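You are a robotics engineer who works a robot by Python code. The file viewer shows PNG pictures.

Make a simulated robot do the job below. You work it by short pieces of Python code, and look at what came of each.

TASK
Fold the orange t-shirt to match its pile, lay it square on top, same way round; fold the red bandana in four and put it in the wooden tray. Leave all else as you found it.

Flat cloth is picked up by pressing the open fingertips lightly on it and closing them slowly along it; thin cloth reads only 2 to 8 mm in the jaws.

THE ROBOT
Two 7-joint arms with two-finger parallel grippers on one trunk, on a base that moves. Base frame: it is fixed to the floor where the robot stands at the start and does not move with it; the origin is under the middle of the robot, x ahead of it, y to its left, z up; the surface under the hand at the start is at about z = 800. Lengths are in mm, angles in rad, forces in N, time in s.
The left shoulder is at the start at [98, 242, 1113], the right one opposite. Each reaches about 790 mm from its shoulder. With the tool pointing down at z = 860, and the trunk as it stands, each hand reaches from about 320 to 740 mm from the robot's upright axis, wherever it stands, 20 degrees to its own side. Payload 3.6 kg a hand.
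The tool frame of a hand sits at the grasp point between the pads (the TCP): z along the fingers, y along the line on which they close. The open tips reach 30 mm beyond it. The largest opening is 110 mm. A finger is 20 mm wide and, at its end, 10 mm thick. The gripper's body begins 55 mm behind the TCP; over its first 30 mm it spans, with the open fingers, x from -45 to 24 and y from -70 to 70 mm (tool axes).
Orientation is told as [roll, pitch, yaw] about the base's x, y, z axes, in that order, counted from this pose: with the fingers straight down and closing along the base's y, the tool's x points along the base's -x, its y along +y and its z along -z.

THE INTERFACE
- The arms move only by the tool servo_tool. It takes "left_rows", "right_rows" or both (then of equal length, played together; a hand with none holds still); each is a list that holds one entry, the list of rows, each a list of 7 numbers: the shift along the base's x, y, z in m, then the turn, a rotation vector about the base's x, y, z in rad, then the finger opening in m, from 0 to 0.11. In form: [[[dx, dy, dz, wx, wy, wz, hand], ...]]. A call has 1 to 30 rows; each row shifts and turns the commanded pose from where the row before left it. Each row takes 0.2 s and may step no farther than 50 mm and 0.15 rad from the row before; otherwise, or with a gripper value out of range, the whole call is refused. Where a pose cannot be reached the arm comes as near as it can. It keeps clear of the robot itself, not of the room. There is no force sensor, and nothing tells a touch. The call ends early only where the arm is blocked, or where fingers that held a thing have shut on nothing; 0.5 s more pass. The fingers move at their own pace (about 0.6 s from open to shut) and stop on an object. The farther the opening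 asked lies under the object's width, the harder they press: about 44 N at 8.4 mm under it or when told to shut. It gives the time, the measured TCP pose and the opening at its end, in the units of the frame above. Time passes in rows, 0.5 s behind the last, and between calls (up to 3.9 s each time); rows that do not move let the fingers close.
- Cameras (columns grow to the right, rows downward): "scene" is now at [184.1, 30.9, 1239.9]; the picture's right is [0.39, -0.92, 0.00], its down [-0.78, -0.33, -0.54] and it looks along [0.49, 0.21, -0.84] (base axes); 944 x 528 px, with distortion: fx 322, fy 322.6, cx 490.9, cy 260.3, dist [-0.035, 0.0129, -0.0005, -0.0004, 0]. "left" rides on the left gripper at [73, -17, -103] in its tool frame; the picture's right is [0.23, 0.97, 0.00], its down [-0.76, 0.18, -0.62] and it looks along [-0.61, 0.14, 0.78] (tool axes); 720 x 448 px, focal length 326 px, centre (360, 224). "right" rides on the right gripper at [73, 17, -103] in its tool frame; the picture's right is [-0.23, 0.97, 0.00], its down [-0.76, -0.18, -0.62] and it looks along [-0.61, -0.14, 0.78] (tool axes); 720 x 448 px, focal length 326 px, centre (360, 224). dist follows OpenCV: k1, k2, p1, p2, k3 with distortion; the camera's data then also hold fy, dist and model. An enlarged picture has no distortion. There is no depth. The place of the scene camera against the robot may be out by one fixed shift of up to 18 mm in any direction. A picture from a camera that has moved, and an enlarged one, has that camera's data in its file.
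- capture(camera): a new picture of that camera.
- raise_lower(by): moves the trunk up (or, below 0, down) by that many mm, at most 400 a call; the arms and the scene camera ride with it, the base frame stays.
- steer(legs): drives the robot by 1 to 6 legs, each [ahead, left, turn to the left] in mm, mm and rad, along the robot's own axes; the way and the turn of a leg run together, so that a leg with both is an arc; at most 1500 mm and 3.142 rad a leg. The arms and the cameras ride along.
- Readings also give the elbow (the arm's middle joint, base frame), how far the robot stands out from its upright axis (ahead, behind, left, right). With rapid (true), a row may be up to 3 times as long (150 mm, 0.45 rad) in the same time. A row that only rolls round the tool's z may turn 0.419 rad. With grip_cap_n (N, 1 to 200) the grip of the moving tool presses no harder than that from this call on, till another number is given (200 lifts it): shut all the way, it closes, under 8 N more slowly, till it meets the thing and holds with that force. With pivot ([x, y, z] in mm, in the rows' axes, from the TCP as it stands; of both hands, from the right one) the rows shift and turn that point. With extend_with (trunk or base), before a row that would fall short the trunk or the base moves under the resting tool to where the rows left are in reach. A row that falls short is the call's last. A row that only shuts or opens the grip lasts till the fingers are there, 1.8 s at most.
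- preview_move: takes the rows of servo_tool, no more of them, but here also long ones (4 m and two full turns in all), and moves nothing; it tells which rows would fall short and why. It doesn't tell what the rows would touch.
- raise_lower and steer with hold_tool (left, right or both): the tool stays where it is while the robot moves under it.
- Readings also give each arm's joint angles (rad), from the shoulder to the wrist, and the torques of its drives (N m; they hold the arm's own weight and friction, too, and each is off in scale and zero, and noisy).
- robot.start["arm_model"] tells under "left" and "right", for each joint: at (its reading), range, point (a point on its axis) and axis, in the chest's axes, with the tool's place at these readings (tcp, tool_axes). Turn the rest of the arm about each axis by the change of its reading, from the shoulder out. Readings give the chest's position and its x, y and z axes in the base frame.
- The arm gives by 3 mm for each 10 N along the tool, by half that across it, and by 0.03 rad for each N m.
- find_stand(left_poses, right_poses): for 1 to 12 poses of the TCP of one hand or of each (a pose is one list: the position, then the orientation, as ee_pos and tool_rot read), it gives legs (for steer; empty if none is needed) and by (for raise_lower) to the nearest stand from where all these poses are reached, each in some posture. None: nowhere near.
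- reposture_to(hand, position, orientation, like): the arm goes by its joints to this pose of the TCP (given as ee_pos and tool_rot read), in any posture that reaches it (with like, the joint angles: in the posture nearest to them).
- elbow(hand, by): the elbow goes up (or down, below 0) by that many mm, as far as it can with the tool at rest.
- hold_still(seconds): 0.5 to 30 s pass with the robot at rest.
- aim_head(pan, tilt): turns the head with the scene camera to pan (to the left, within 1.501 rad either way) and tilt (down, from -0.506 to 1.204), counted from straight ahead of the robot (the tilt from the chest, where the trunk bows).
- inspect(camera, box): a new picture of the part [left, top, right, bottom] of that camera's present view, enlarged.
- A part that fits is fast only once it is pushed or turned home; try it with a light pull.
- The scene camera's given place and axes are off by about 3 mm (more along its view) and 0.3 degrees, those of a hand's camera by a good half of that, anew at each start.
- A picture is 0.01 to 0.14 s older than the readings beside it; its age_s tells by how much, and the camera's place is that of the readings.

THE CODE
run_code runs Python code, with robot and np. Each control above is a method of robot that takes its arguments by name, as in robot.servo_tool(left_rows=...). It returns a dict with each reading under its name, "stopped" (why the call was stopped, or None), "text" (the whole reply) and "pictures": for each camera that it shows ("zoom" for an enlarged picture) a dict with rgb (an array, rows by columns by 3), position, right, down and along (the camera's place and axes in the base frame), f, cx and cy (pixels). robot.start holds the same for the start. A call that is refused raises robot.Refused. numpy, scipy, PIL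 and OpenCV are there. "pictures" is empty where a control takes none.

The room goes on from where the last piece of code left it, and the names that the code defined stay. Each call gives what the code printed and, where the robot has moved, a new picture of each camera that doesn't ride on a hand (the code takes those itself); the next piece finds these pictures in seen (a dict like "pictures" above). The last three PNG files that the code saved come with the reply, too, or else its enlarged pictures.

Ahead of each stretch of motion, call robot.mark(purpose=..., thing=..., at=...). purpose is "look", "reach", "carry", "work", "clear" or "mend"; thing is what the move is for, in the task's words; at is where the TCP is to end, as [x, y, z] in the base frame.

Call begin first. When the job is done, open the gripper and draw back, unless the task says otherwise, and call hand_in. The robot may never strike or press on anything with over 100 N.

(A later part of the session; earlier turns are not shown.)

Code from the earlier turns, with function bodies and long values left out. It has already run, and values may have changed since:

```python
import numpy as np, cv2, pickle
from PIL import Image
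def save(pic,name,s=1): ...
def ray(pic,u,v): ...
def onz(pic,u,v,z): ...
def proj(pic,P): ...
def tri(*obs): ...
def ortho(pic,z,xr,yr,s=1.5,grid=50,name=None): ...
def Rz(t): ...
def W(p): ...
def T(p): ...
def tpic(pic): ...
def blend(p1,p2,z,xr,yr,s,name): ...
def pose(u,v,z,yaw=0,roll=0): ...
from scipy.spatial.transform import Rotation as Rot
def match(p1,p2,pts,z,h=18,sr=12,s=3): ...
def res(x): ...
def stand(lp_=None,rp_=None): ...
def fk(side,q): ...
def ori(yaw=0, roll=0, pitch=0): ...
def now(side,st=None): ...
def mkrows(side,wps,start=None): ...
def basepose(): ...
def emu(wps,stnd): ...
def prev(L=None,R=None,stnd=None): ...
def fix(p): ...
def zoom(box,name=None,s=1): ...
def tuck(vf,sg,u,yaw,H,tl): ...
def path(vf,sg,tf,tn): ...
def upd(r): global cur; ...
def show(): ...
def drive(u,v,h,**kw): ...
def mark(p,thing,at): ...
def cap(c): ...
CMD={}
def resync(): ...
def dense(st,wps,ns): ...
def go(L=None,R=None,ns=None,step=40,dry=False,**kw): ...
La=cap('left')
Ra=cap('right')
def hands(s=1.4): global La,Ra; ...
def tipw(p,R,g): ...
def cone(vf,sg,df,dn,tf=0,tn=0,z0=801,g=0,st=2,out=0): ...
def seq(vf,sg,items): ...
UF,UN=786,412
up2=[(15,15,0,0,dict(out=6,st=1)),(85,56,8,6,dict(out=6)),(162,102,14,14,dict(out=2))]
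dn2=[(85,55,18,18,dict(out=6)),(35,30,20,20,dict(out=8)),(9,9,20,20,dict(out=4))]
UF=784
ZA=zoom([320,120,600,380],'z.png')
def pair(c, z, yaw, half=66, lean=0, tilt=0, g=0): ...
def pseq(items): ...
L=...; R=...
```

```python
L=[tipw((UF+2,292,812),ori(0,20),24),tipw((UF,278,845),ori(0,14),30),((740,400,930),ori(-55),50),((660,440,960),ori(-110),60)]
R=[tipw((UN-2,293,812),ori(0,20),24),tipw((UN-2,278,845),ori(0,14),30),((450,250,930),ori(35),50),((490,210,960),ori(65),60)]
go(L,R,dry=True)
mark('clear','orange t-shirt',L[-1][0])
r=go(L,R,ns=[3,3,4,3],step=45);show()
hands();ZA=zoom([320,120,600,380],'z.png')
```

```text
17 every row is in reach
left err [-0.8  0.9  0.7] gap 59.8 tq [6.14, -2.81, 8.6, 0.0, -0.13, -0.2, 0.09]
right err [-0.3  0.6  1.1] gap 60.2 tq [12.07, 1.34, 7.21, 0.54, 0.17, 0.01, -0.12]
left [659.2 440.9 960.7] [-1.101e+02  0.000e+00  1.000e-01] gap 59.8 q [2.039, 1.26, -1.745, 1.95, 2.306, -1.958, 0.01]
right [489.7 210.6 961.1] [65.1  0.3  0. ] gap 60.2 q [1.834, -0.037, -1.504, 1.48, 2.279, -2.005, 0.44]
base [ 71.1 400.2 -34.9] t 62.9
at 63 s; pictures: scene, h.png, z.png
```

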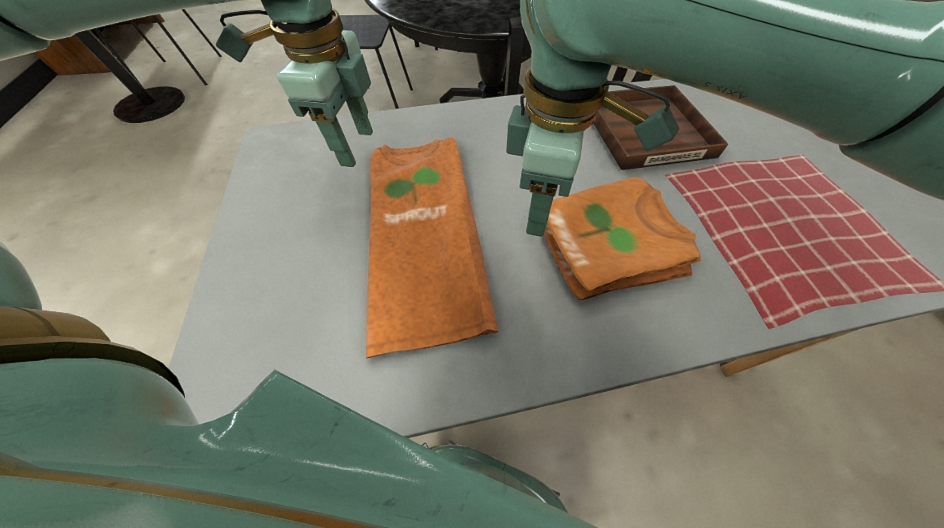

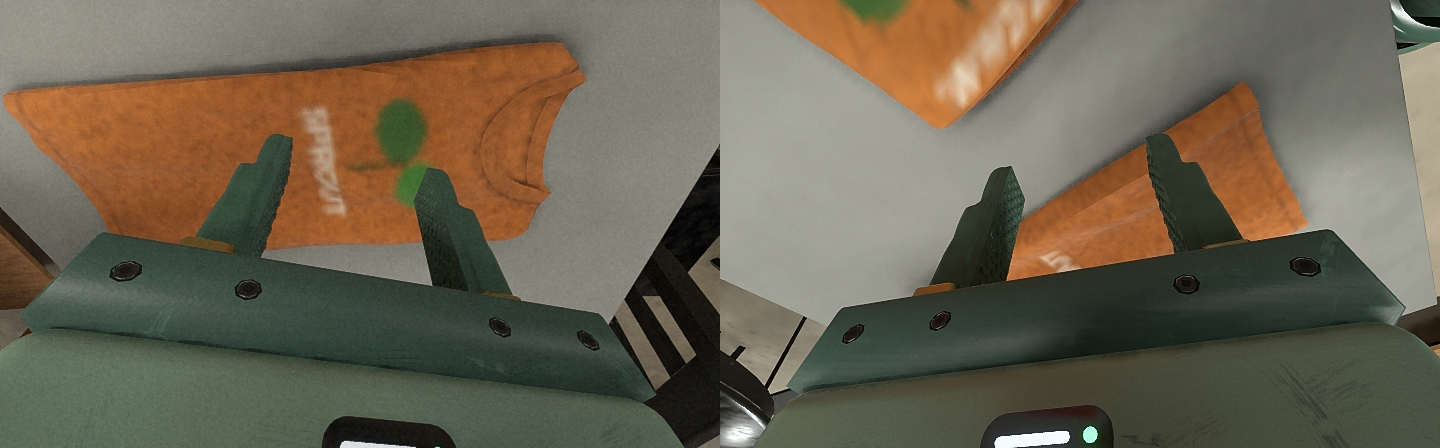

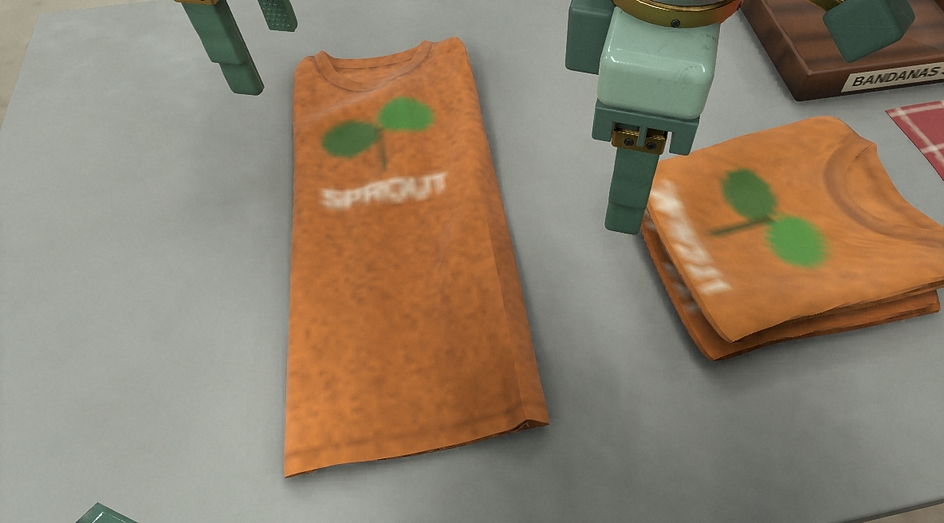

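```python
ZL=robot.inspect(camera='left',box=[0,0,620,300])['pictures']['zoom']
a=ortho(tpic(ZA),810,(360,880),(230,520),1.7);b=ortho(tpic(La),810,(360,880),(230,520),1.7)
Image.fromarray(np.hstack([a,b])).save('o.png')
def blob(pic,lo,hi):
    h=cv2.cvtColor(pic['rgb'],cv2.COLOR_RGB2HSV);m=cv2.inRange(h,lo,hi);n,l,st,c=cv2.connectedComponentsWithStats(m);return [(c[i].round(1),st[i,4]) for i in range(1,n) if st[i,4]>150]
for n,a,b in [('dark leaf',(351,139),(402,131)),('neckL',(323,51),(584,77)),('neckR',(428,41),(550,193)),('hemL',(286,476),(4,97)),('S',(330,198),(315,116)),('T',(440,184),(335,207))]:
    P,e=tri((ZA,*a),(La,*b));print(n,T(P).round(),e)
zoom([355,315,510,365],'z.png');save(robot.inspect(camera='left',box=[270,20,610,260])['pictures']['zoom'],'zl.png',1.4)
```

```text
dark leaf [692. 400. 807.] [3.7, 3.7]
neckL [835. 423. 797.] [4.1, 4.1]
neckR [837. 313. 791.] [2.9, 2.9]
hemL [391. 463. 808.] [5.7, 5.7]
S [624. 422. 809.] [3.7, 3.7]
T [623. 328. 803.] [4.2, 4.2]
at 63 s; pictures: o.png, z.png, zl.png
```

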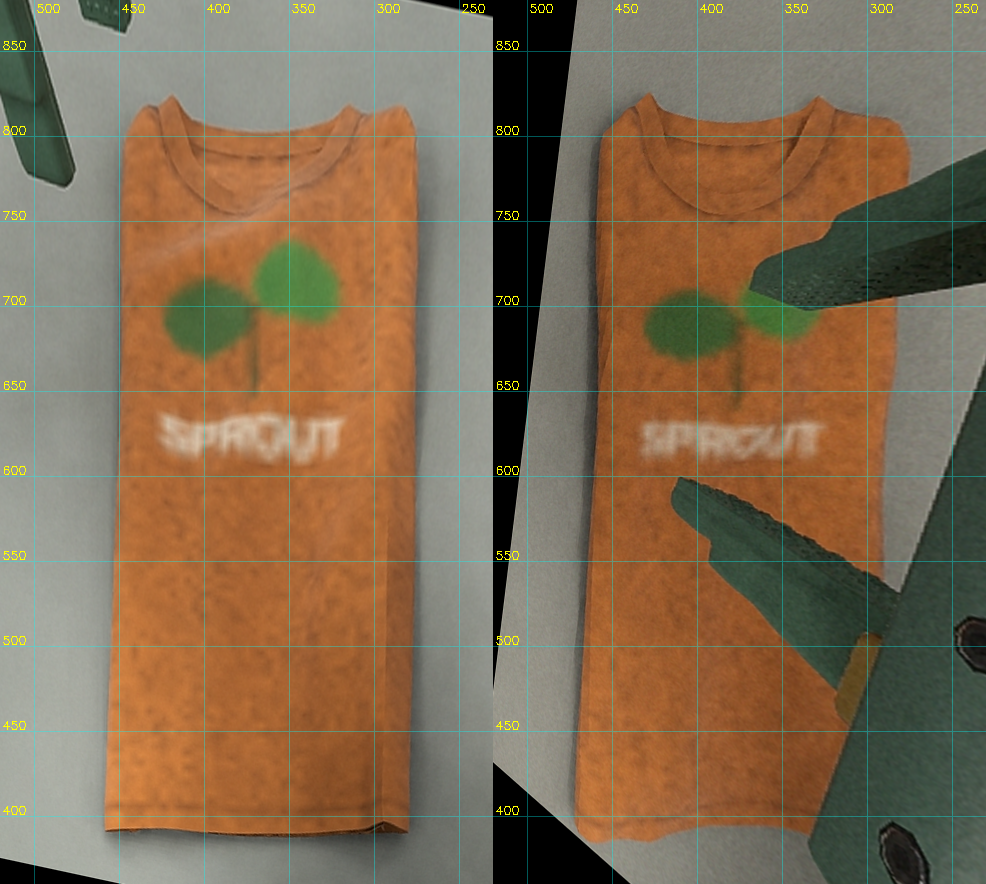

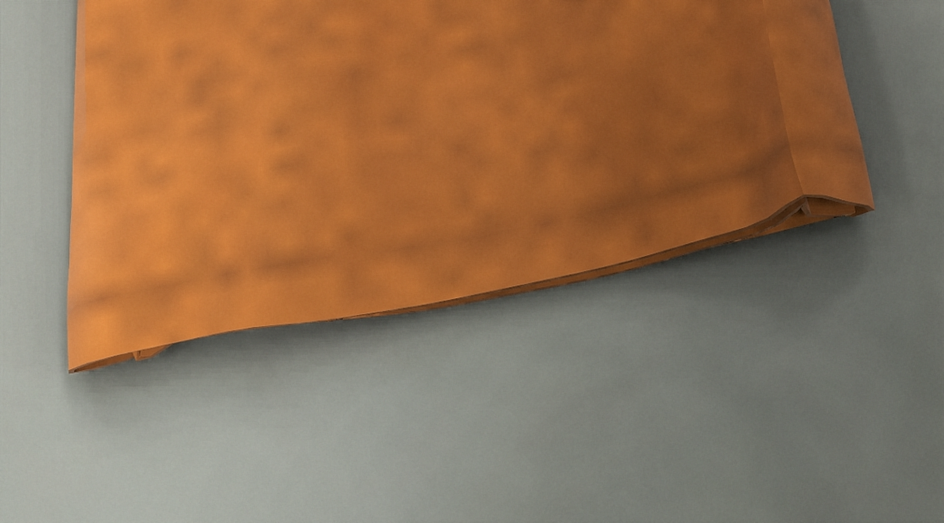

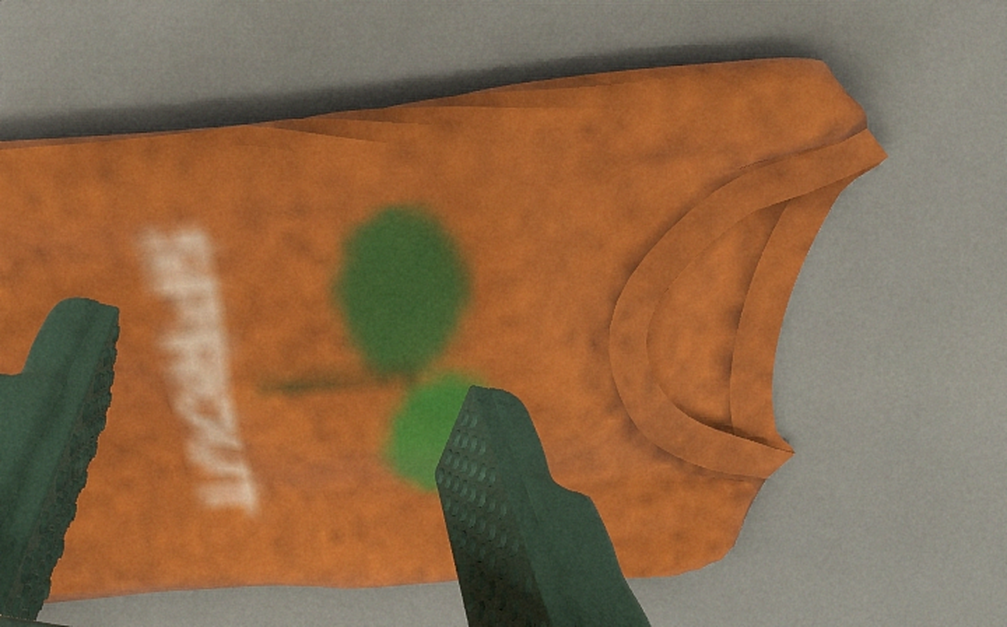

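```python
show()
k=dict(lean=4,half=65)
A=[((606,368),900,0,k),((606,368),800,0,k),((590,340),1040,0,k)]
B=[((560,170),1050,-45,k),((518,-45),1035,-85,k),((510,50),930,-85,dict(k,tilt=15)),((502,140),845,-85,dict(k,tilt=25))]
for stnd in [(140,170,-10),(140,150,-8),(150,170,-12),(130,170,-8),(150,140,-5),(140,190,-14)]:
    L,R=pseq(A+B);print(stnd,prev(L,R,stnd)['text'][:260])
```

```text
left [659.2 440.9 960.7] [-1.101e+02  0.000e+00  1.000e-01] gap 59.8 q [2.039, 1.26, -1.745, 1.95, 2.306, -1.958, 0.01]
right [489.7 210.6 961.1] [65.1  0.3  0. ] gap 60.2 q [1.834, -0.037, -1.504, 1.48, 2.279, -2.005, 0.44]
base [ 71.1 400.2 -34.9] t 62.9
(140, 170, -10) right hand would fall short: row 1, 2, 6, 7 (row 1: joint 2 at its end (1 is at the shoulder); short by 7.0 mm and 0.0 rad; the last pose is in reach with the trunk moved by 100.0 mm; with extend_with the robot looks for a place from which the rows are in reac
(140, 150, -8) right hand would fall short: row 1, 2, 3, 6, 7 (row 1: joint 2 at its end (1 is at the shoulder); short by 14.0 mm and 0.0 rad; the last pose is in reach with the trunk moved by 100.0 mm; with extend_with the robot looks for a place from which the rows are in 
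(150, 170, -12) right hand would fall short: row 1, 2, 3, 6, 7 (row 1: joint 2 at its end (1 is at the shoulder); short by 19.0 mm and 0.017 rad; the last pose is in reach with the trunk moved by 100.0 mm; with extend_with the robot looks for a place from which the rows are i
(130, 170, -8) right hand would fall short: row 6, 7 (row 6: the arm would meet the robot's body; short by 3.0 mm and 0.0 rad; the last pose is in reach with the trunk moved by 50.0 mm; with extend_with the robot looks for a place from which the rows are in reach)
(150, 140, -5) right hand would fall short: row 6, 7 (row 6: the arm would meet the robot's body; short by 48.0 mm and 0.087 rad; the last pose is in reach with the trunk moved by 100.0 mm; with extend_with the robot looks for a place from which the rows are in reach)
(140, 190, -14) right hand would fall short: row 1, 2, 3, 6, 7 (row 1: joint 2 at its end (1 is at the shoulder); short by 18.0 mm and 0.017 rad; the last pose is in reach with the trunk moved by 100.0 mm; with extend_with the robot looks for a place from which the rows are i
at 63 s; pictures: scene
```

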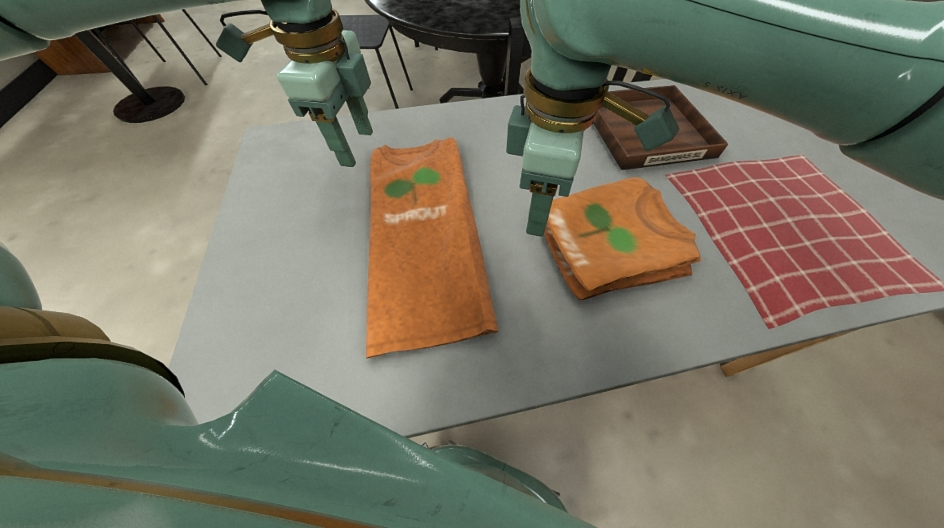

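```python
k=dict(lean=3,half=65)
A=[((606,368),900,0,k),((606,368),800,0,k),((606,368),1045,0,k)]
for stnd in [(110,300,-10),(110,320,-14),(100,330,-18)]:
    L,R=pseq(A);print('A',stnd,prev(L,R,stnd)['text'][:200])
B=[((540,20),1045,-50,k),((520,-65),1030,-85,k),((510,50),940,-85,dict(k,tilt=15)),((502,150),850,-85,dict(k,tilt=30))]
for stnd in [(70,130,-25),(70,100,-20),(80,80,-15),(60,150,-30),(60,120,-20),(80,140,-25)]:
    L,R=pseq(B);print('B',stnd,prev(L,R,stnd)['text'][:200])
```

```text
A (110, 300, -10) every row is in reach
A (110, 320, -14) every row is in reach
A (100, 330, -18) every row is in reach
B (70, 130, -25) right hand would fall short: row 4 (row 4: joint 2 at its end (1 is at the shoulder); short by 77.0 mm and 0.14 rad; no clear posture reaches the last pose from here; it does with the base -71.0 mm ah
B (70, 100, -20) right hand would fall short: row 4 (row 4: joint 2 at its end (1 is at the shoulder); short by 77.0 mm and 0.14 rad; no clear posture reaches the last pose from here; it does with the base 0.0 mm ahea
B (80, 80, -15) right hand would fall short: row 4 (row 4: joint 2 at its end (1 is at the shoulder); short by 67.0 mm and 0.122 rad; no clear posture reaches the last pose from here; it does with the base 0.0 mm ahe
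B (60, 150, -30) right hand would fall short: row 4 (row 4: joint 2 at its end (1 is at the shoulder); short by 89.0 mm and 0.157 rad; no clear posture reaches the last pose from here; it does with the base -71.0 mm a
B (60, 120, -20) right hand would fall short: row 4 (row 4: joint 2 at its end (1 is at the shoulder); short by 58.0 mm and 0.105 rad; no clear posture reaches the last pose from here; it does with the base 0.0 mm ahe
B (80, 140, -25) right hand would fall short: row 4 (row 4: joint 2 at its end (1 is at the shoulder); short by 65.0 mm and 0.122 rad; no clear posture reaches the last pose from here; it does with the base -71.0 mm a
at 63 s; pictures: scene
```

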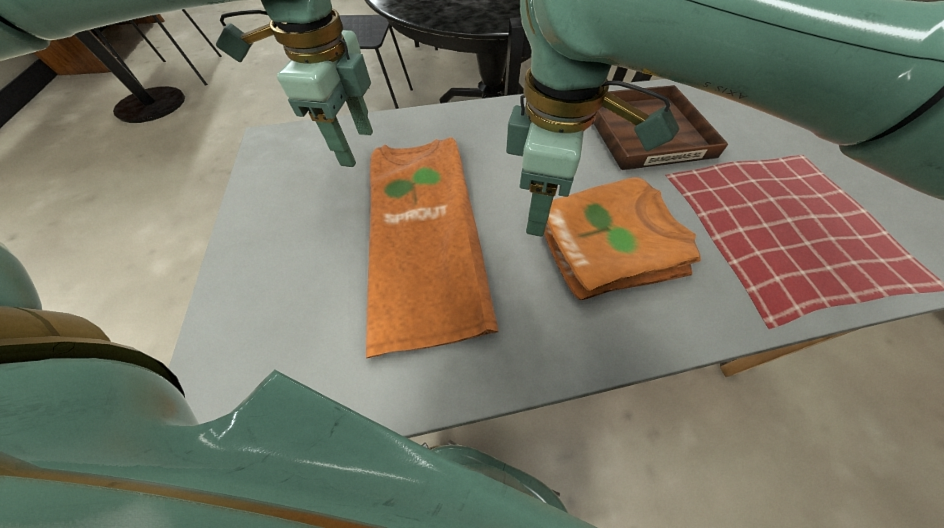

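```python
k=dict(lean=0,half=65)
B=[((540,20),1045,-50,k),((520,-65),1030,-85,k),((510,50),940,-85,dict(k,tilt=8)),((502,140),850,-85,dict(k,tilt=15))]
for stnd in [(50,170,-12),(50,180,-20),(60,200,-25),(60,150,-15),(80,170,-10),(40,150,-18),(70,200,-18),(90,180,-8),(60,130,-8)]:
    L,R=pseq(B);print('B',stnd,prev(L,R,stnd)['text'][:170])
```

```text
B (50, 170, -12) left hand would fall short: row 2 (row 2: joint 2 at its end (1 is at the shoulder); short by 10.0 mm and 0.052 rad; the last pose is in reach with the trunk moved by 100
B (50, 180, -20) every row is in reach
B (60, 200, -25) every row is in reach
B (60, 150, -15) every row is in reach
B (80, 170, -10) left hand would fall short: row 2 (row 2: joint 2 at its end (1 is at the shoulder); short by 5.0 mm and 0.017 rad; the last pose is in reach with the trunk moved by 150.
B (40, 150, -18) every row is in reach
B (70, 200, -18) every row is in reach
B (90, 180, -8) left hand would fall short: row 2 (row 2: joint 2 at its end (1 is at the shoulder); short by 25.0 mm and 0.122 rad; the last pose is in reach with the trunk moved by 150
B (60, 130, -8) every row is in reach
at 63 s; pictures: scene
```

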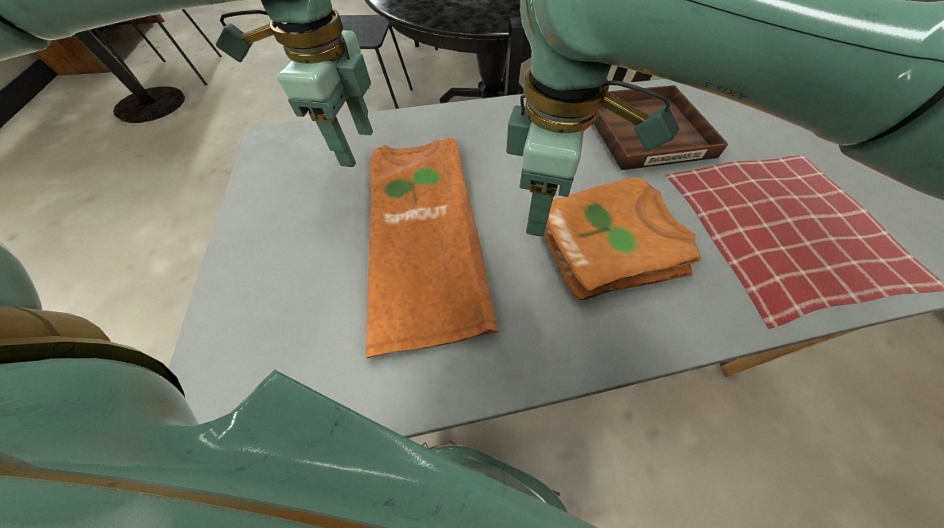

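```python
mark('reach','orange t-shirt',(606,433,830))
r=drive(105,325,-16);resync()
L,R=pseq([((606,368),850,0,dict(lean=3,half=65,g=56))])
r=go(L,R,step=32);show()
hands()
a=ortho(tpic(La),806,(480,740),(240,500),2.6);b=ortho(tpic(Ra),806,(480,740),(240,500),2.6)
Image.fromarray(np.hstack([a,b])).save('o.png')
```

```text
left err [ 0.4 -0.1  0.1] gap 57.0 tq [6.97, 0.07, 8.37, 1.05, -0.2, -0.13, 0.05]
right err [-0.   0.1 -0.8] gap 57.4 tq [12.23, -0.58, 6.21, 1.56, 0.07, 0.16, -0.08]
left [606.4 434.4 880.1] [-90.1  -2.7   0. ] gap 57.0 q [1.824, 1.018, -1.763, 2.082, 2.011, -1.644, 0.271]
right [606.  301.5 879.2] [90.1  2.9 -0.1] gap 57.4 q [1.614, -0.162, -1.485, 1.189, 2.004, -1.906, 0.098]
base [105.  319.  -16.1] t 66.0
at 66 s; pictures: scene, h.png, o.png
```

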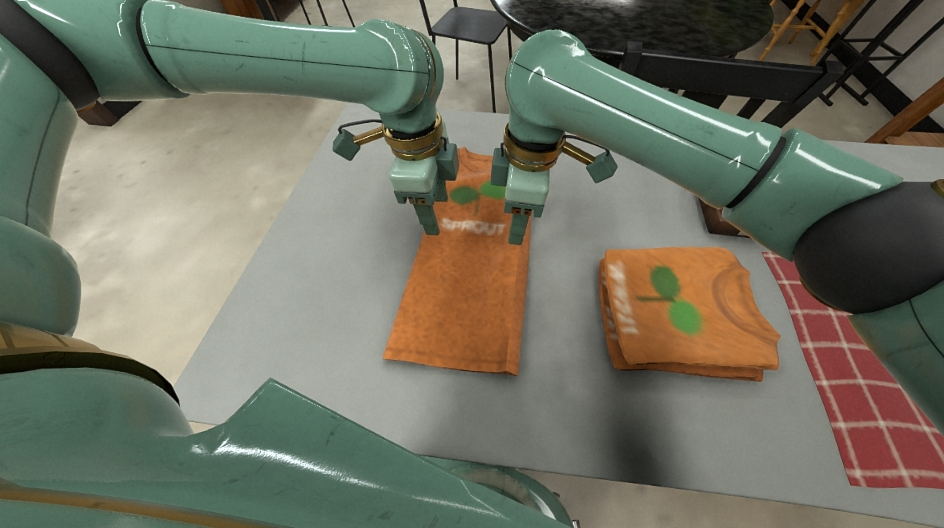

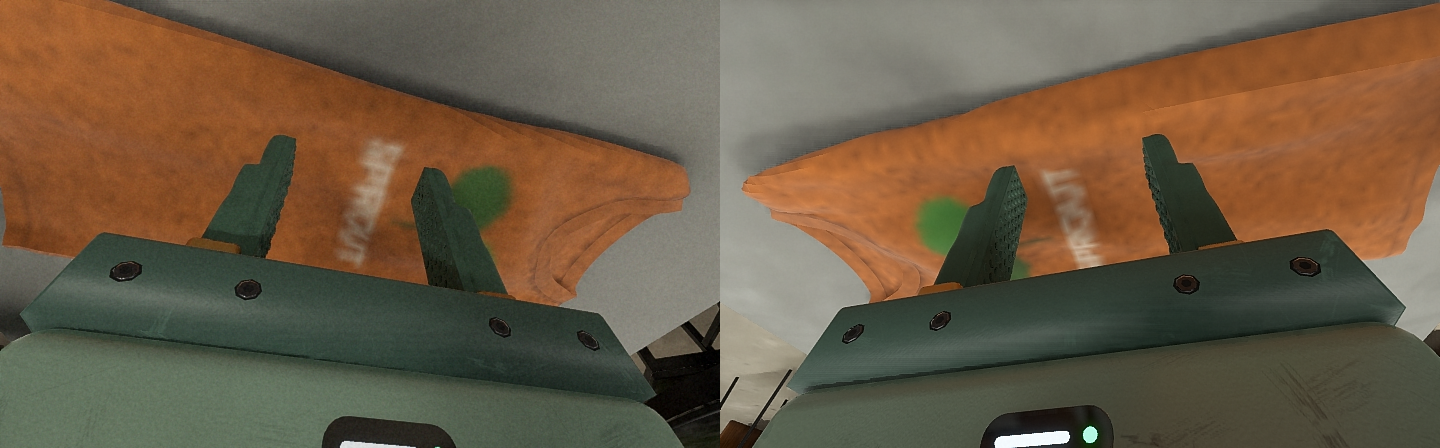

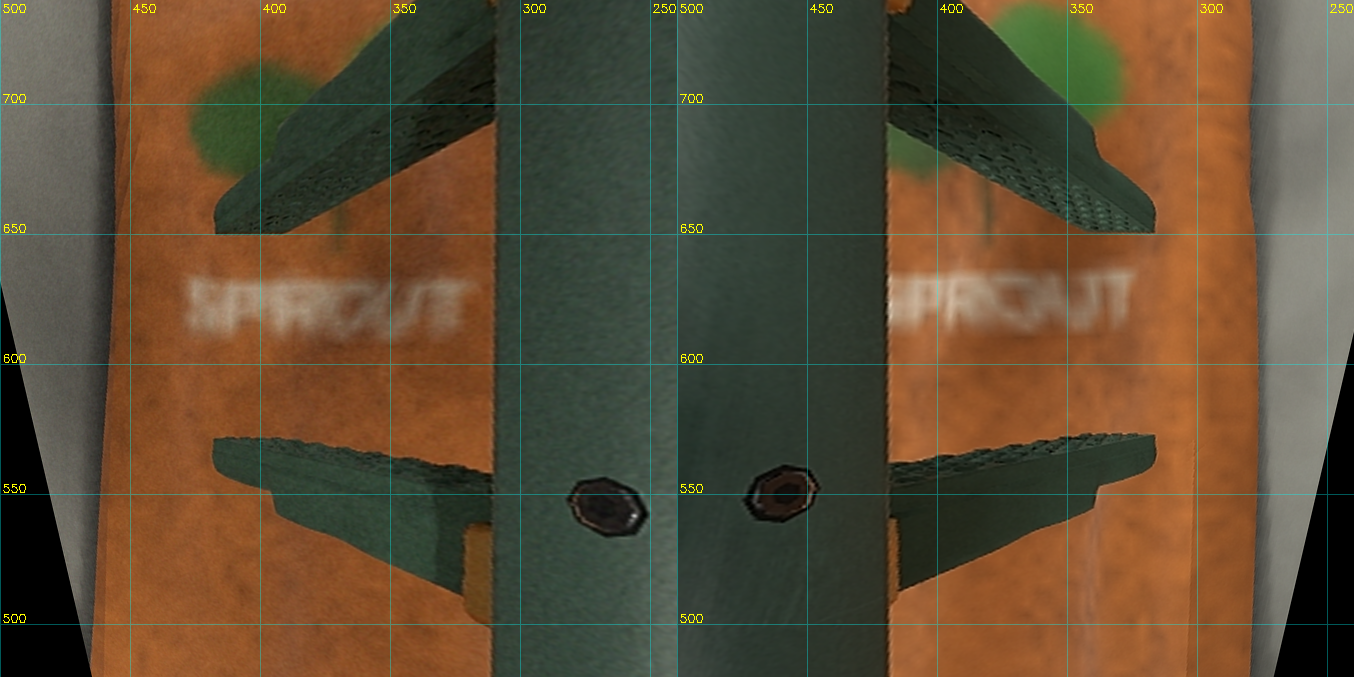

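```python
def at(w,du=0,dv=0,dz=0,g=None): return (w[0]+np.array([du,dv,dz]),w[1],w[2] if g is None else g)
l,r_=pair((605,368),799,0,half=65,lean=2,g=56);l=at(l,-1);r_=at(r_,1.5)
r=go([at(l,dz=18),l],[at(r_,dz=18),r_],step=[18,5])
eL=now('left')[0][2]-l[0][2];eR=now('right')[0][2]-r_[0][2]
if 2<eL<9 and 2<eR<9:
    mark('work','orange t-shirt',l[0])
    r=go([at(l,g=0)]*2,[at(r_,g=0)]*2,ns=[11,2])
hands();ZA=zoom([350,120,640,400],'z.png')
```

```text
left err [ 0.3 -0.5  5.3] gap 56.0 tq [4.64, -0.69, 4.05, 1.02, -0.12, -0.01, 0.08]
right err [ 0.1 -0.1  4.7] gap 53.9 tq [7.91, -1.85, 2.57, 0.98, 0.05, 0.14, -0.16]
left err [-0.9 -0.8  5.4] gap 8.0 tq [4.52, 0.82, 4.05, 0.44, -0.4, -0.43, 0.07]
right err [-0.4 -0.   4.9] gap 8.0 tq [8.32, -0.53, 2.42, 0.91, 0.02, -0.23, -0.14]
at 80 s; pictures: scene, h.png, z.png
```

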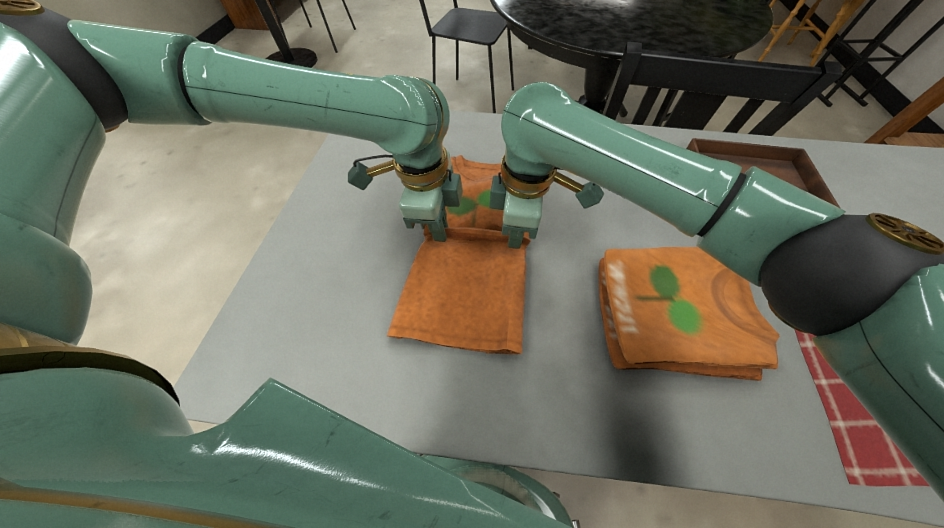

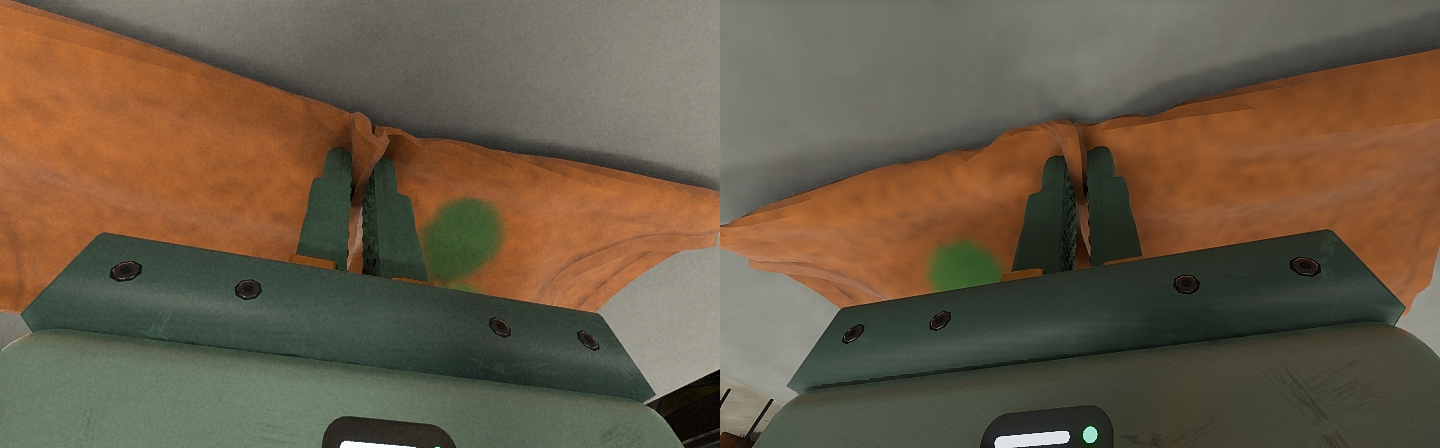

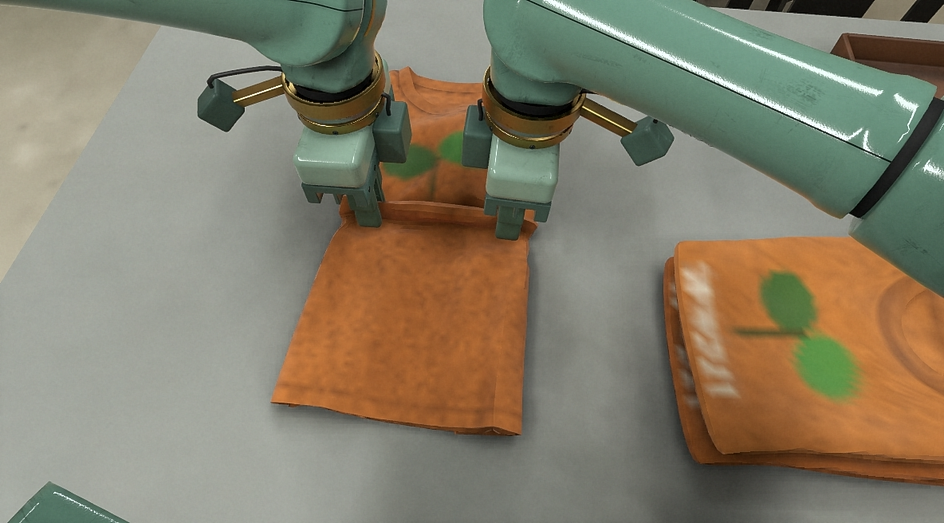

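```python
l=CMD['left'];r_=CMD['right']
mark('work','orange t-shirt',at(l,dz=250)[0])
r=go([at(l,dv=1,dz=25),at(l,dv=1.5,dz=180),at(l,dv=1.5,dz=250)],[at(r_,dv=-1,dz=25),at(r_,dv=-1.5,dz=180),at(r_,dv=-1.5,dz=250)],step=[10,20,12])
hands();ZA=zoom([330,40,650,340],'z.png')
```

```text
left err [ 1.5 -0.5  0.3] gap 7.7 tq [7.08, -3.21, 8.11, -0.98, -0.17, -0.21, 0.06]
right err [ 0.8 -0.4  0.2] gap 7.7 tq [12.25, 3.73, 5.62, 0.19, 0.1, 0.0, -0.09]
at 85 s; pictures: scene, h.png, z.png
```

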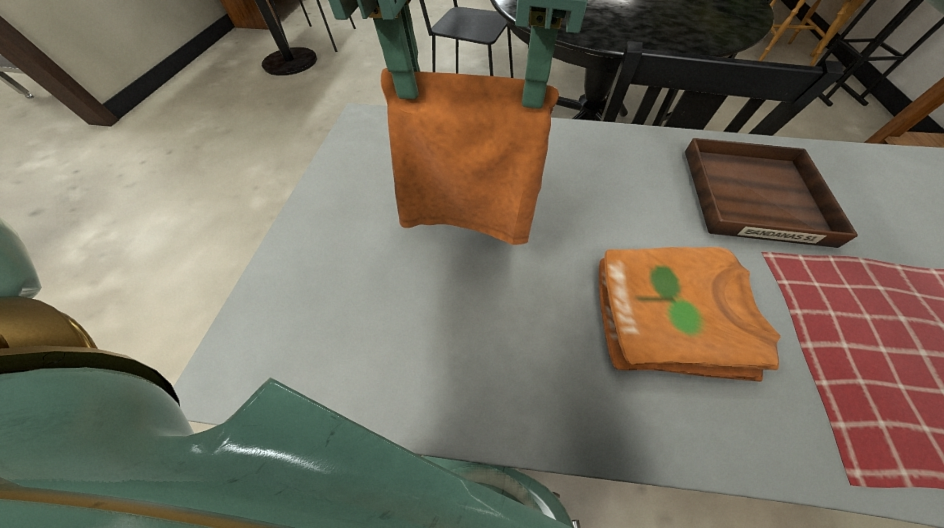

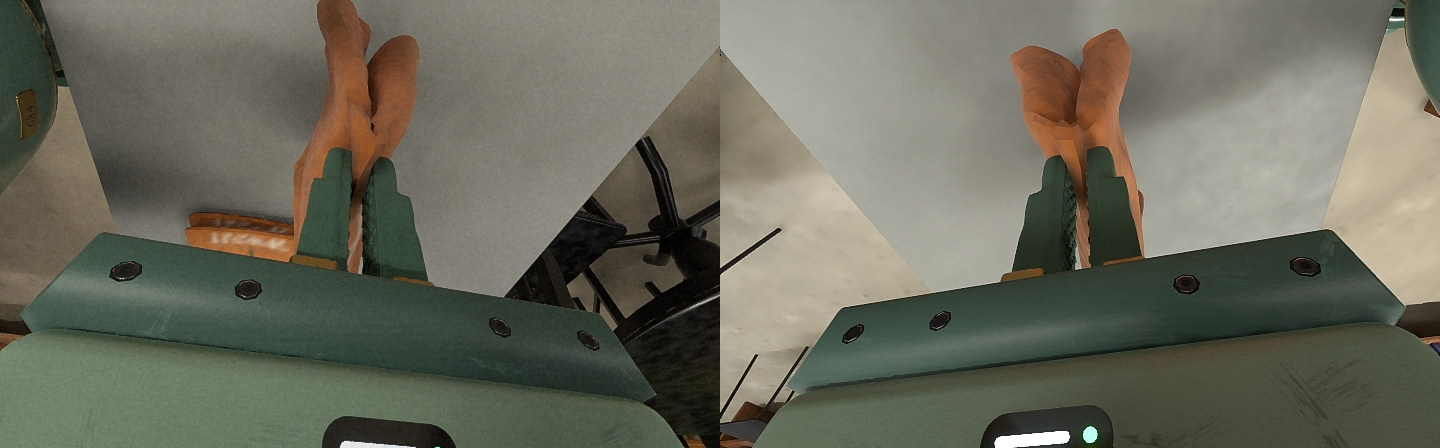

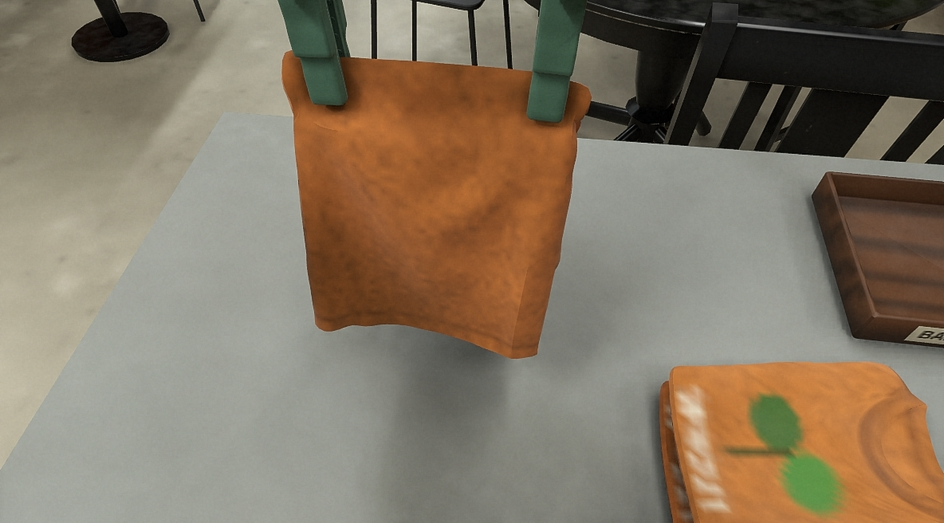

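```python
ZP=zoom([570,220,810,400]);ortho(tpic(ZP),830,(380,660),(-100,220),2.6,name='o.png')
print('hem R',[T(x) if i==0 else x for i,x in enumerate(tri((ZA,530,355),(Ra,395,30)))],'hem L',[T(x) if i==0 else x for i,x in enumerate(tri((ZA,325,330),(La,335,-2)))])
for n,(p,uv) in dict(colR=(Ra,(295,50)),colL=(La,(410,37)),hemR=(Ra,(395,30)),hemL=(La,(335,0))).items(): print(n,T(onz(p,*uv,870)).round())
mark('carry','orange t-shirt',(585,-60,1065))
r=drive(55,185,-19);resync();show()
HALF=66.5
k=dict(lean=2,half=HALF)
B=[((535,70),1049,-55,k),((520,-65),1049,-85.3,k),((520,-65),1025,-85.3,k),((510,50),940,-85,dict(k,tilt=8)),((502,140),850,-85,dict(k,tilt=15))]
L,R=pseq(B);print(prev(L,R)['text'])
```

```text
hem R [array([570.02070382, 287.2958357 , 847.2       ]), [0.2, 0.2]] hem L [array([574.67287041, 470.90889991, 847.1       ]), [2.9, 2.9]]
colR [657. 278. 870.]
colL [640. 463. 870.]
hemR [571. 283. 870.]
hemL [574. 475. 870.]
left [ 560.1  274.2 1078.8] [-93.1  -1.9   0.3] gap 7.7 q [2.332, 0.955, -1.73, 1.957, 2.688, -2.084, 0.426]
right [ 555.3  139.3 1078.8] [87.   2.   0.1] gap 7.7 q [2.049, -0.222, -1.382, 1.014, 2.545, -2.234, 0.229]
base [ 49.5 185.1 -19.2] t 87.7
every row is in reach
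at 88 s; pictures: scene, o.png
```

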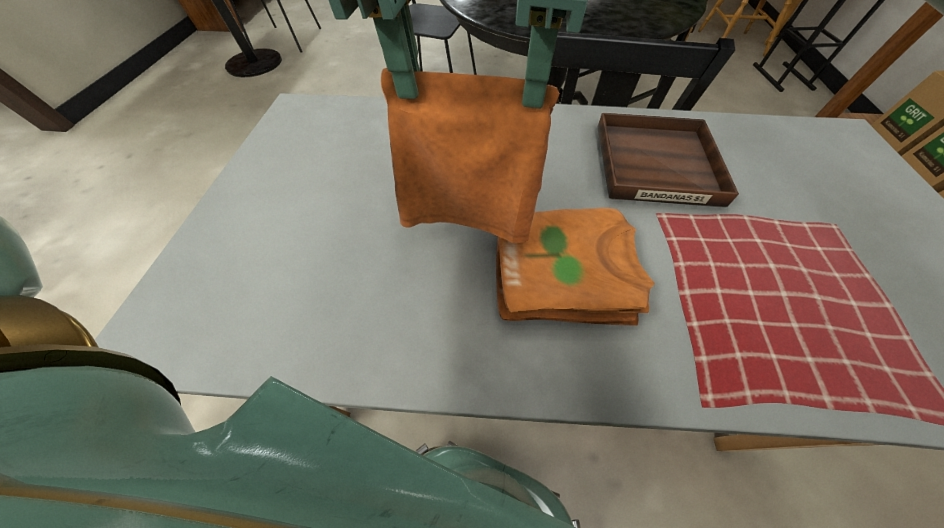

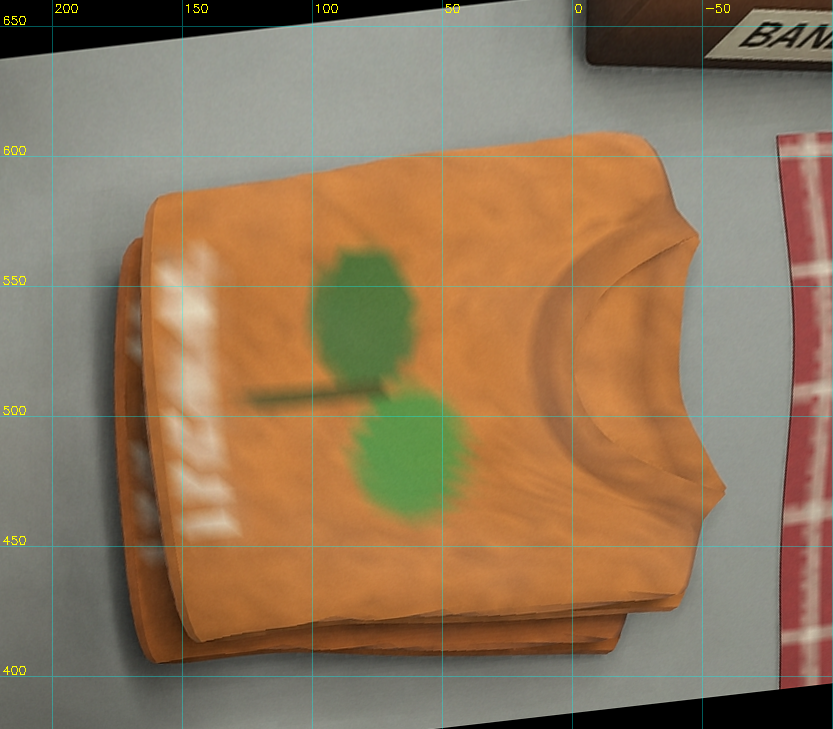

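```python
YW=-84.7;d=np.array([np.cos(np.radians(YW)),np.sin(np.radians(YW))]);F=np.array([502,136.]);Cc=F+181*d
def lay(dv,dz,tilt=0,g=0,du=0): return (tuple(Cc-dv*d+[du,0]),830+dz,YW,dict(lean=2,half=HALF,tilt=tilt,g=g))
L,R=pseq([((540,90),1055,-45,k),((525,-40),1052,-80,k),lay(-38,208)])
mark('carry','orange t-shirt',L[-1][0])
r=go(L,R,step=[22,22,12]);show()
hands();ZA=zoom([480,100,800,380],'z.png')
```

```text
left err [-0.9  3.8  1.6] gap 7.3 tq [11.15, 3.01, 2.75, 1.47, -0.15, -0.32, 0.09]
right err [ 0.2 -0.4 -0.5] gap 7.3 tq [11.29, -0.36, 6.74, -1.3, 0.25, -0.04, -0.1]
left [ 588.5  -72.  1069.6] [-173.9   -0.3    1.6] gap 7.3 q [2.037, -0.415, -1.323, 0.257, 2.374, -2.325, -1.147]
right [ 455.1  -88.7 1067.5] [ 5.2  0.1 -2.1] gap 7.3 q [2.311, 0.592, -1.758, 1.85, 2.581, -1.866, 1.388]
base [ 49.5 185.1 -19.2] t 92.5
at 93 s; pictures: scene, h.png, z.png
```

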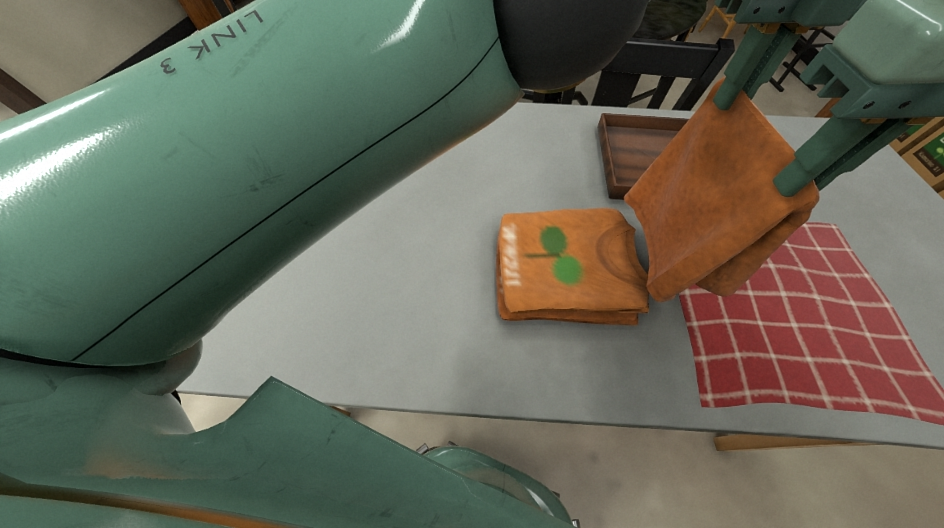

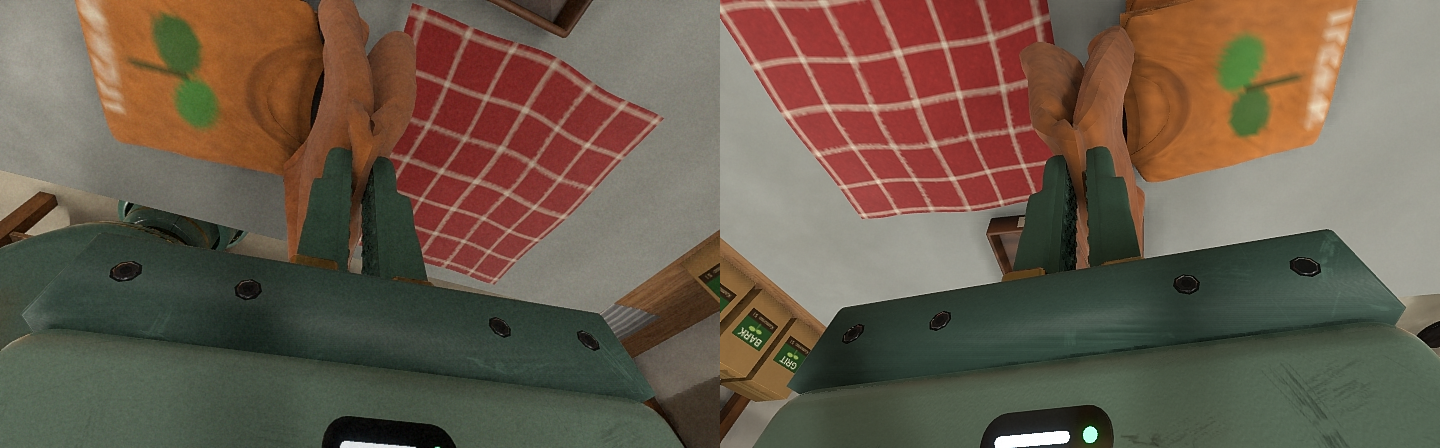

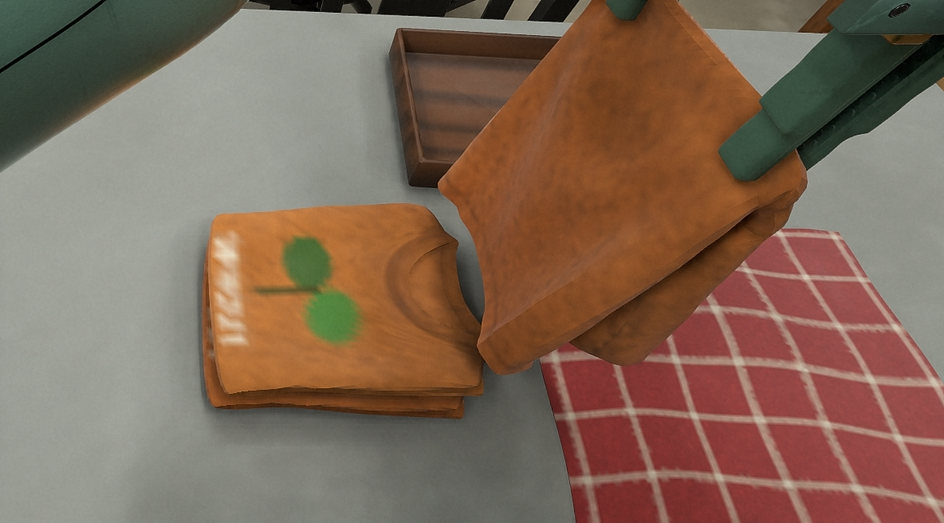

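```python
def tt(n,*o):
    P,e=tri(*o);print(n,T(P).round(),e)
tt('hem near',(ZA,497,372),(Ra,395,28));tt('hem near2',(ZA,479,345),(La,285,168));tt('hem far',(ZA,439,186),(Ra,424,200));tt('hem far2',(ZA,439,186),(La,335,-3));tt('shoulder near',(ZA,628,364),(Ra,312,44))
tt('pile leaf',(ZA,333,317),(Ra,1243-720,62),(La,196,104));tt('pile leaf2',(ZA,307,262),(Ra,1251-720,111),(La,176,45))
save(robot.inspect(camera='right',box=[270,0,530,230])['pictures']['zoom'],'zr.png',1.5)
```

```text
hem near [438. -53. 841.] [0.9, 0.9]
hem near2 [456. -33. 853.] [5.0, 5.0]
hem far [615. -34. 854.] [3.4, 3.4]
hem far2 [625. -39. 840.] [2.3, 2.3]
shoulder near [ 433. -123.  876.] [0.1, 0.1]
pile leaf [486.  68. 831.] [6.0, 1.9, 7.4]
pile leaf2 [538.  86. 832.] [5.4, 3.3, 7.7]
at 94 s; pictures: zr.png
```

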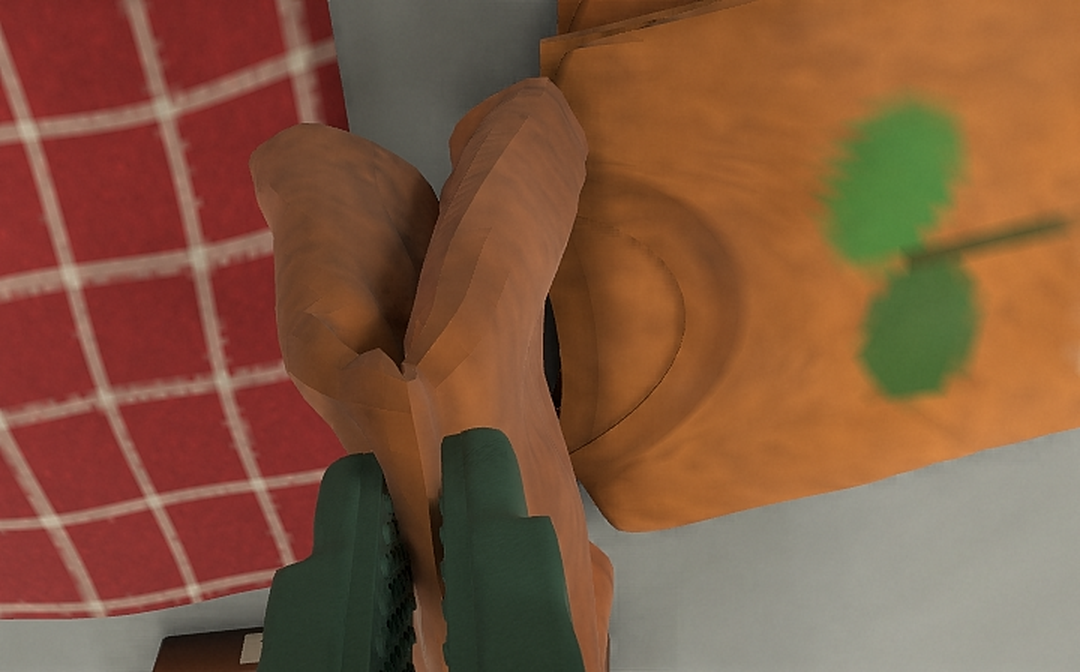

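```python
L,R=pseq([lay(-27,192,du=-3),lay(22,177,4,du=-3),lay(70,146,8,du=-2),lay(112,106,12,du=-1)])
mark('carry','orange t-shirt',L[-1][0])
r=go(L,R,step=[8,13,15,15])
hands();ZA=zoom([460,150,720,350],'z.png')
```

```text
left err [-0.8  4.9  1.2] gap 7.3 tq [10.22, -0.07, 8.88, 0.68, -0.36, -0.27, 0.04]
right err [-0.1 -0.8 -0.3] gap 7.3 tq [9.76, 3.66, 6.17, -0.75, 0.22, -0.02, -0.12]
at 97 s; pictures: scene, h.png, z.png
```

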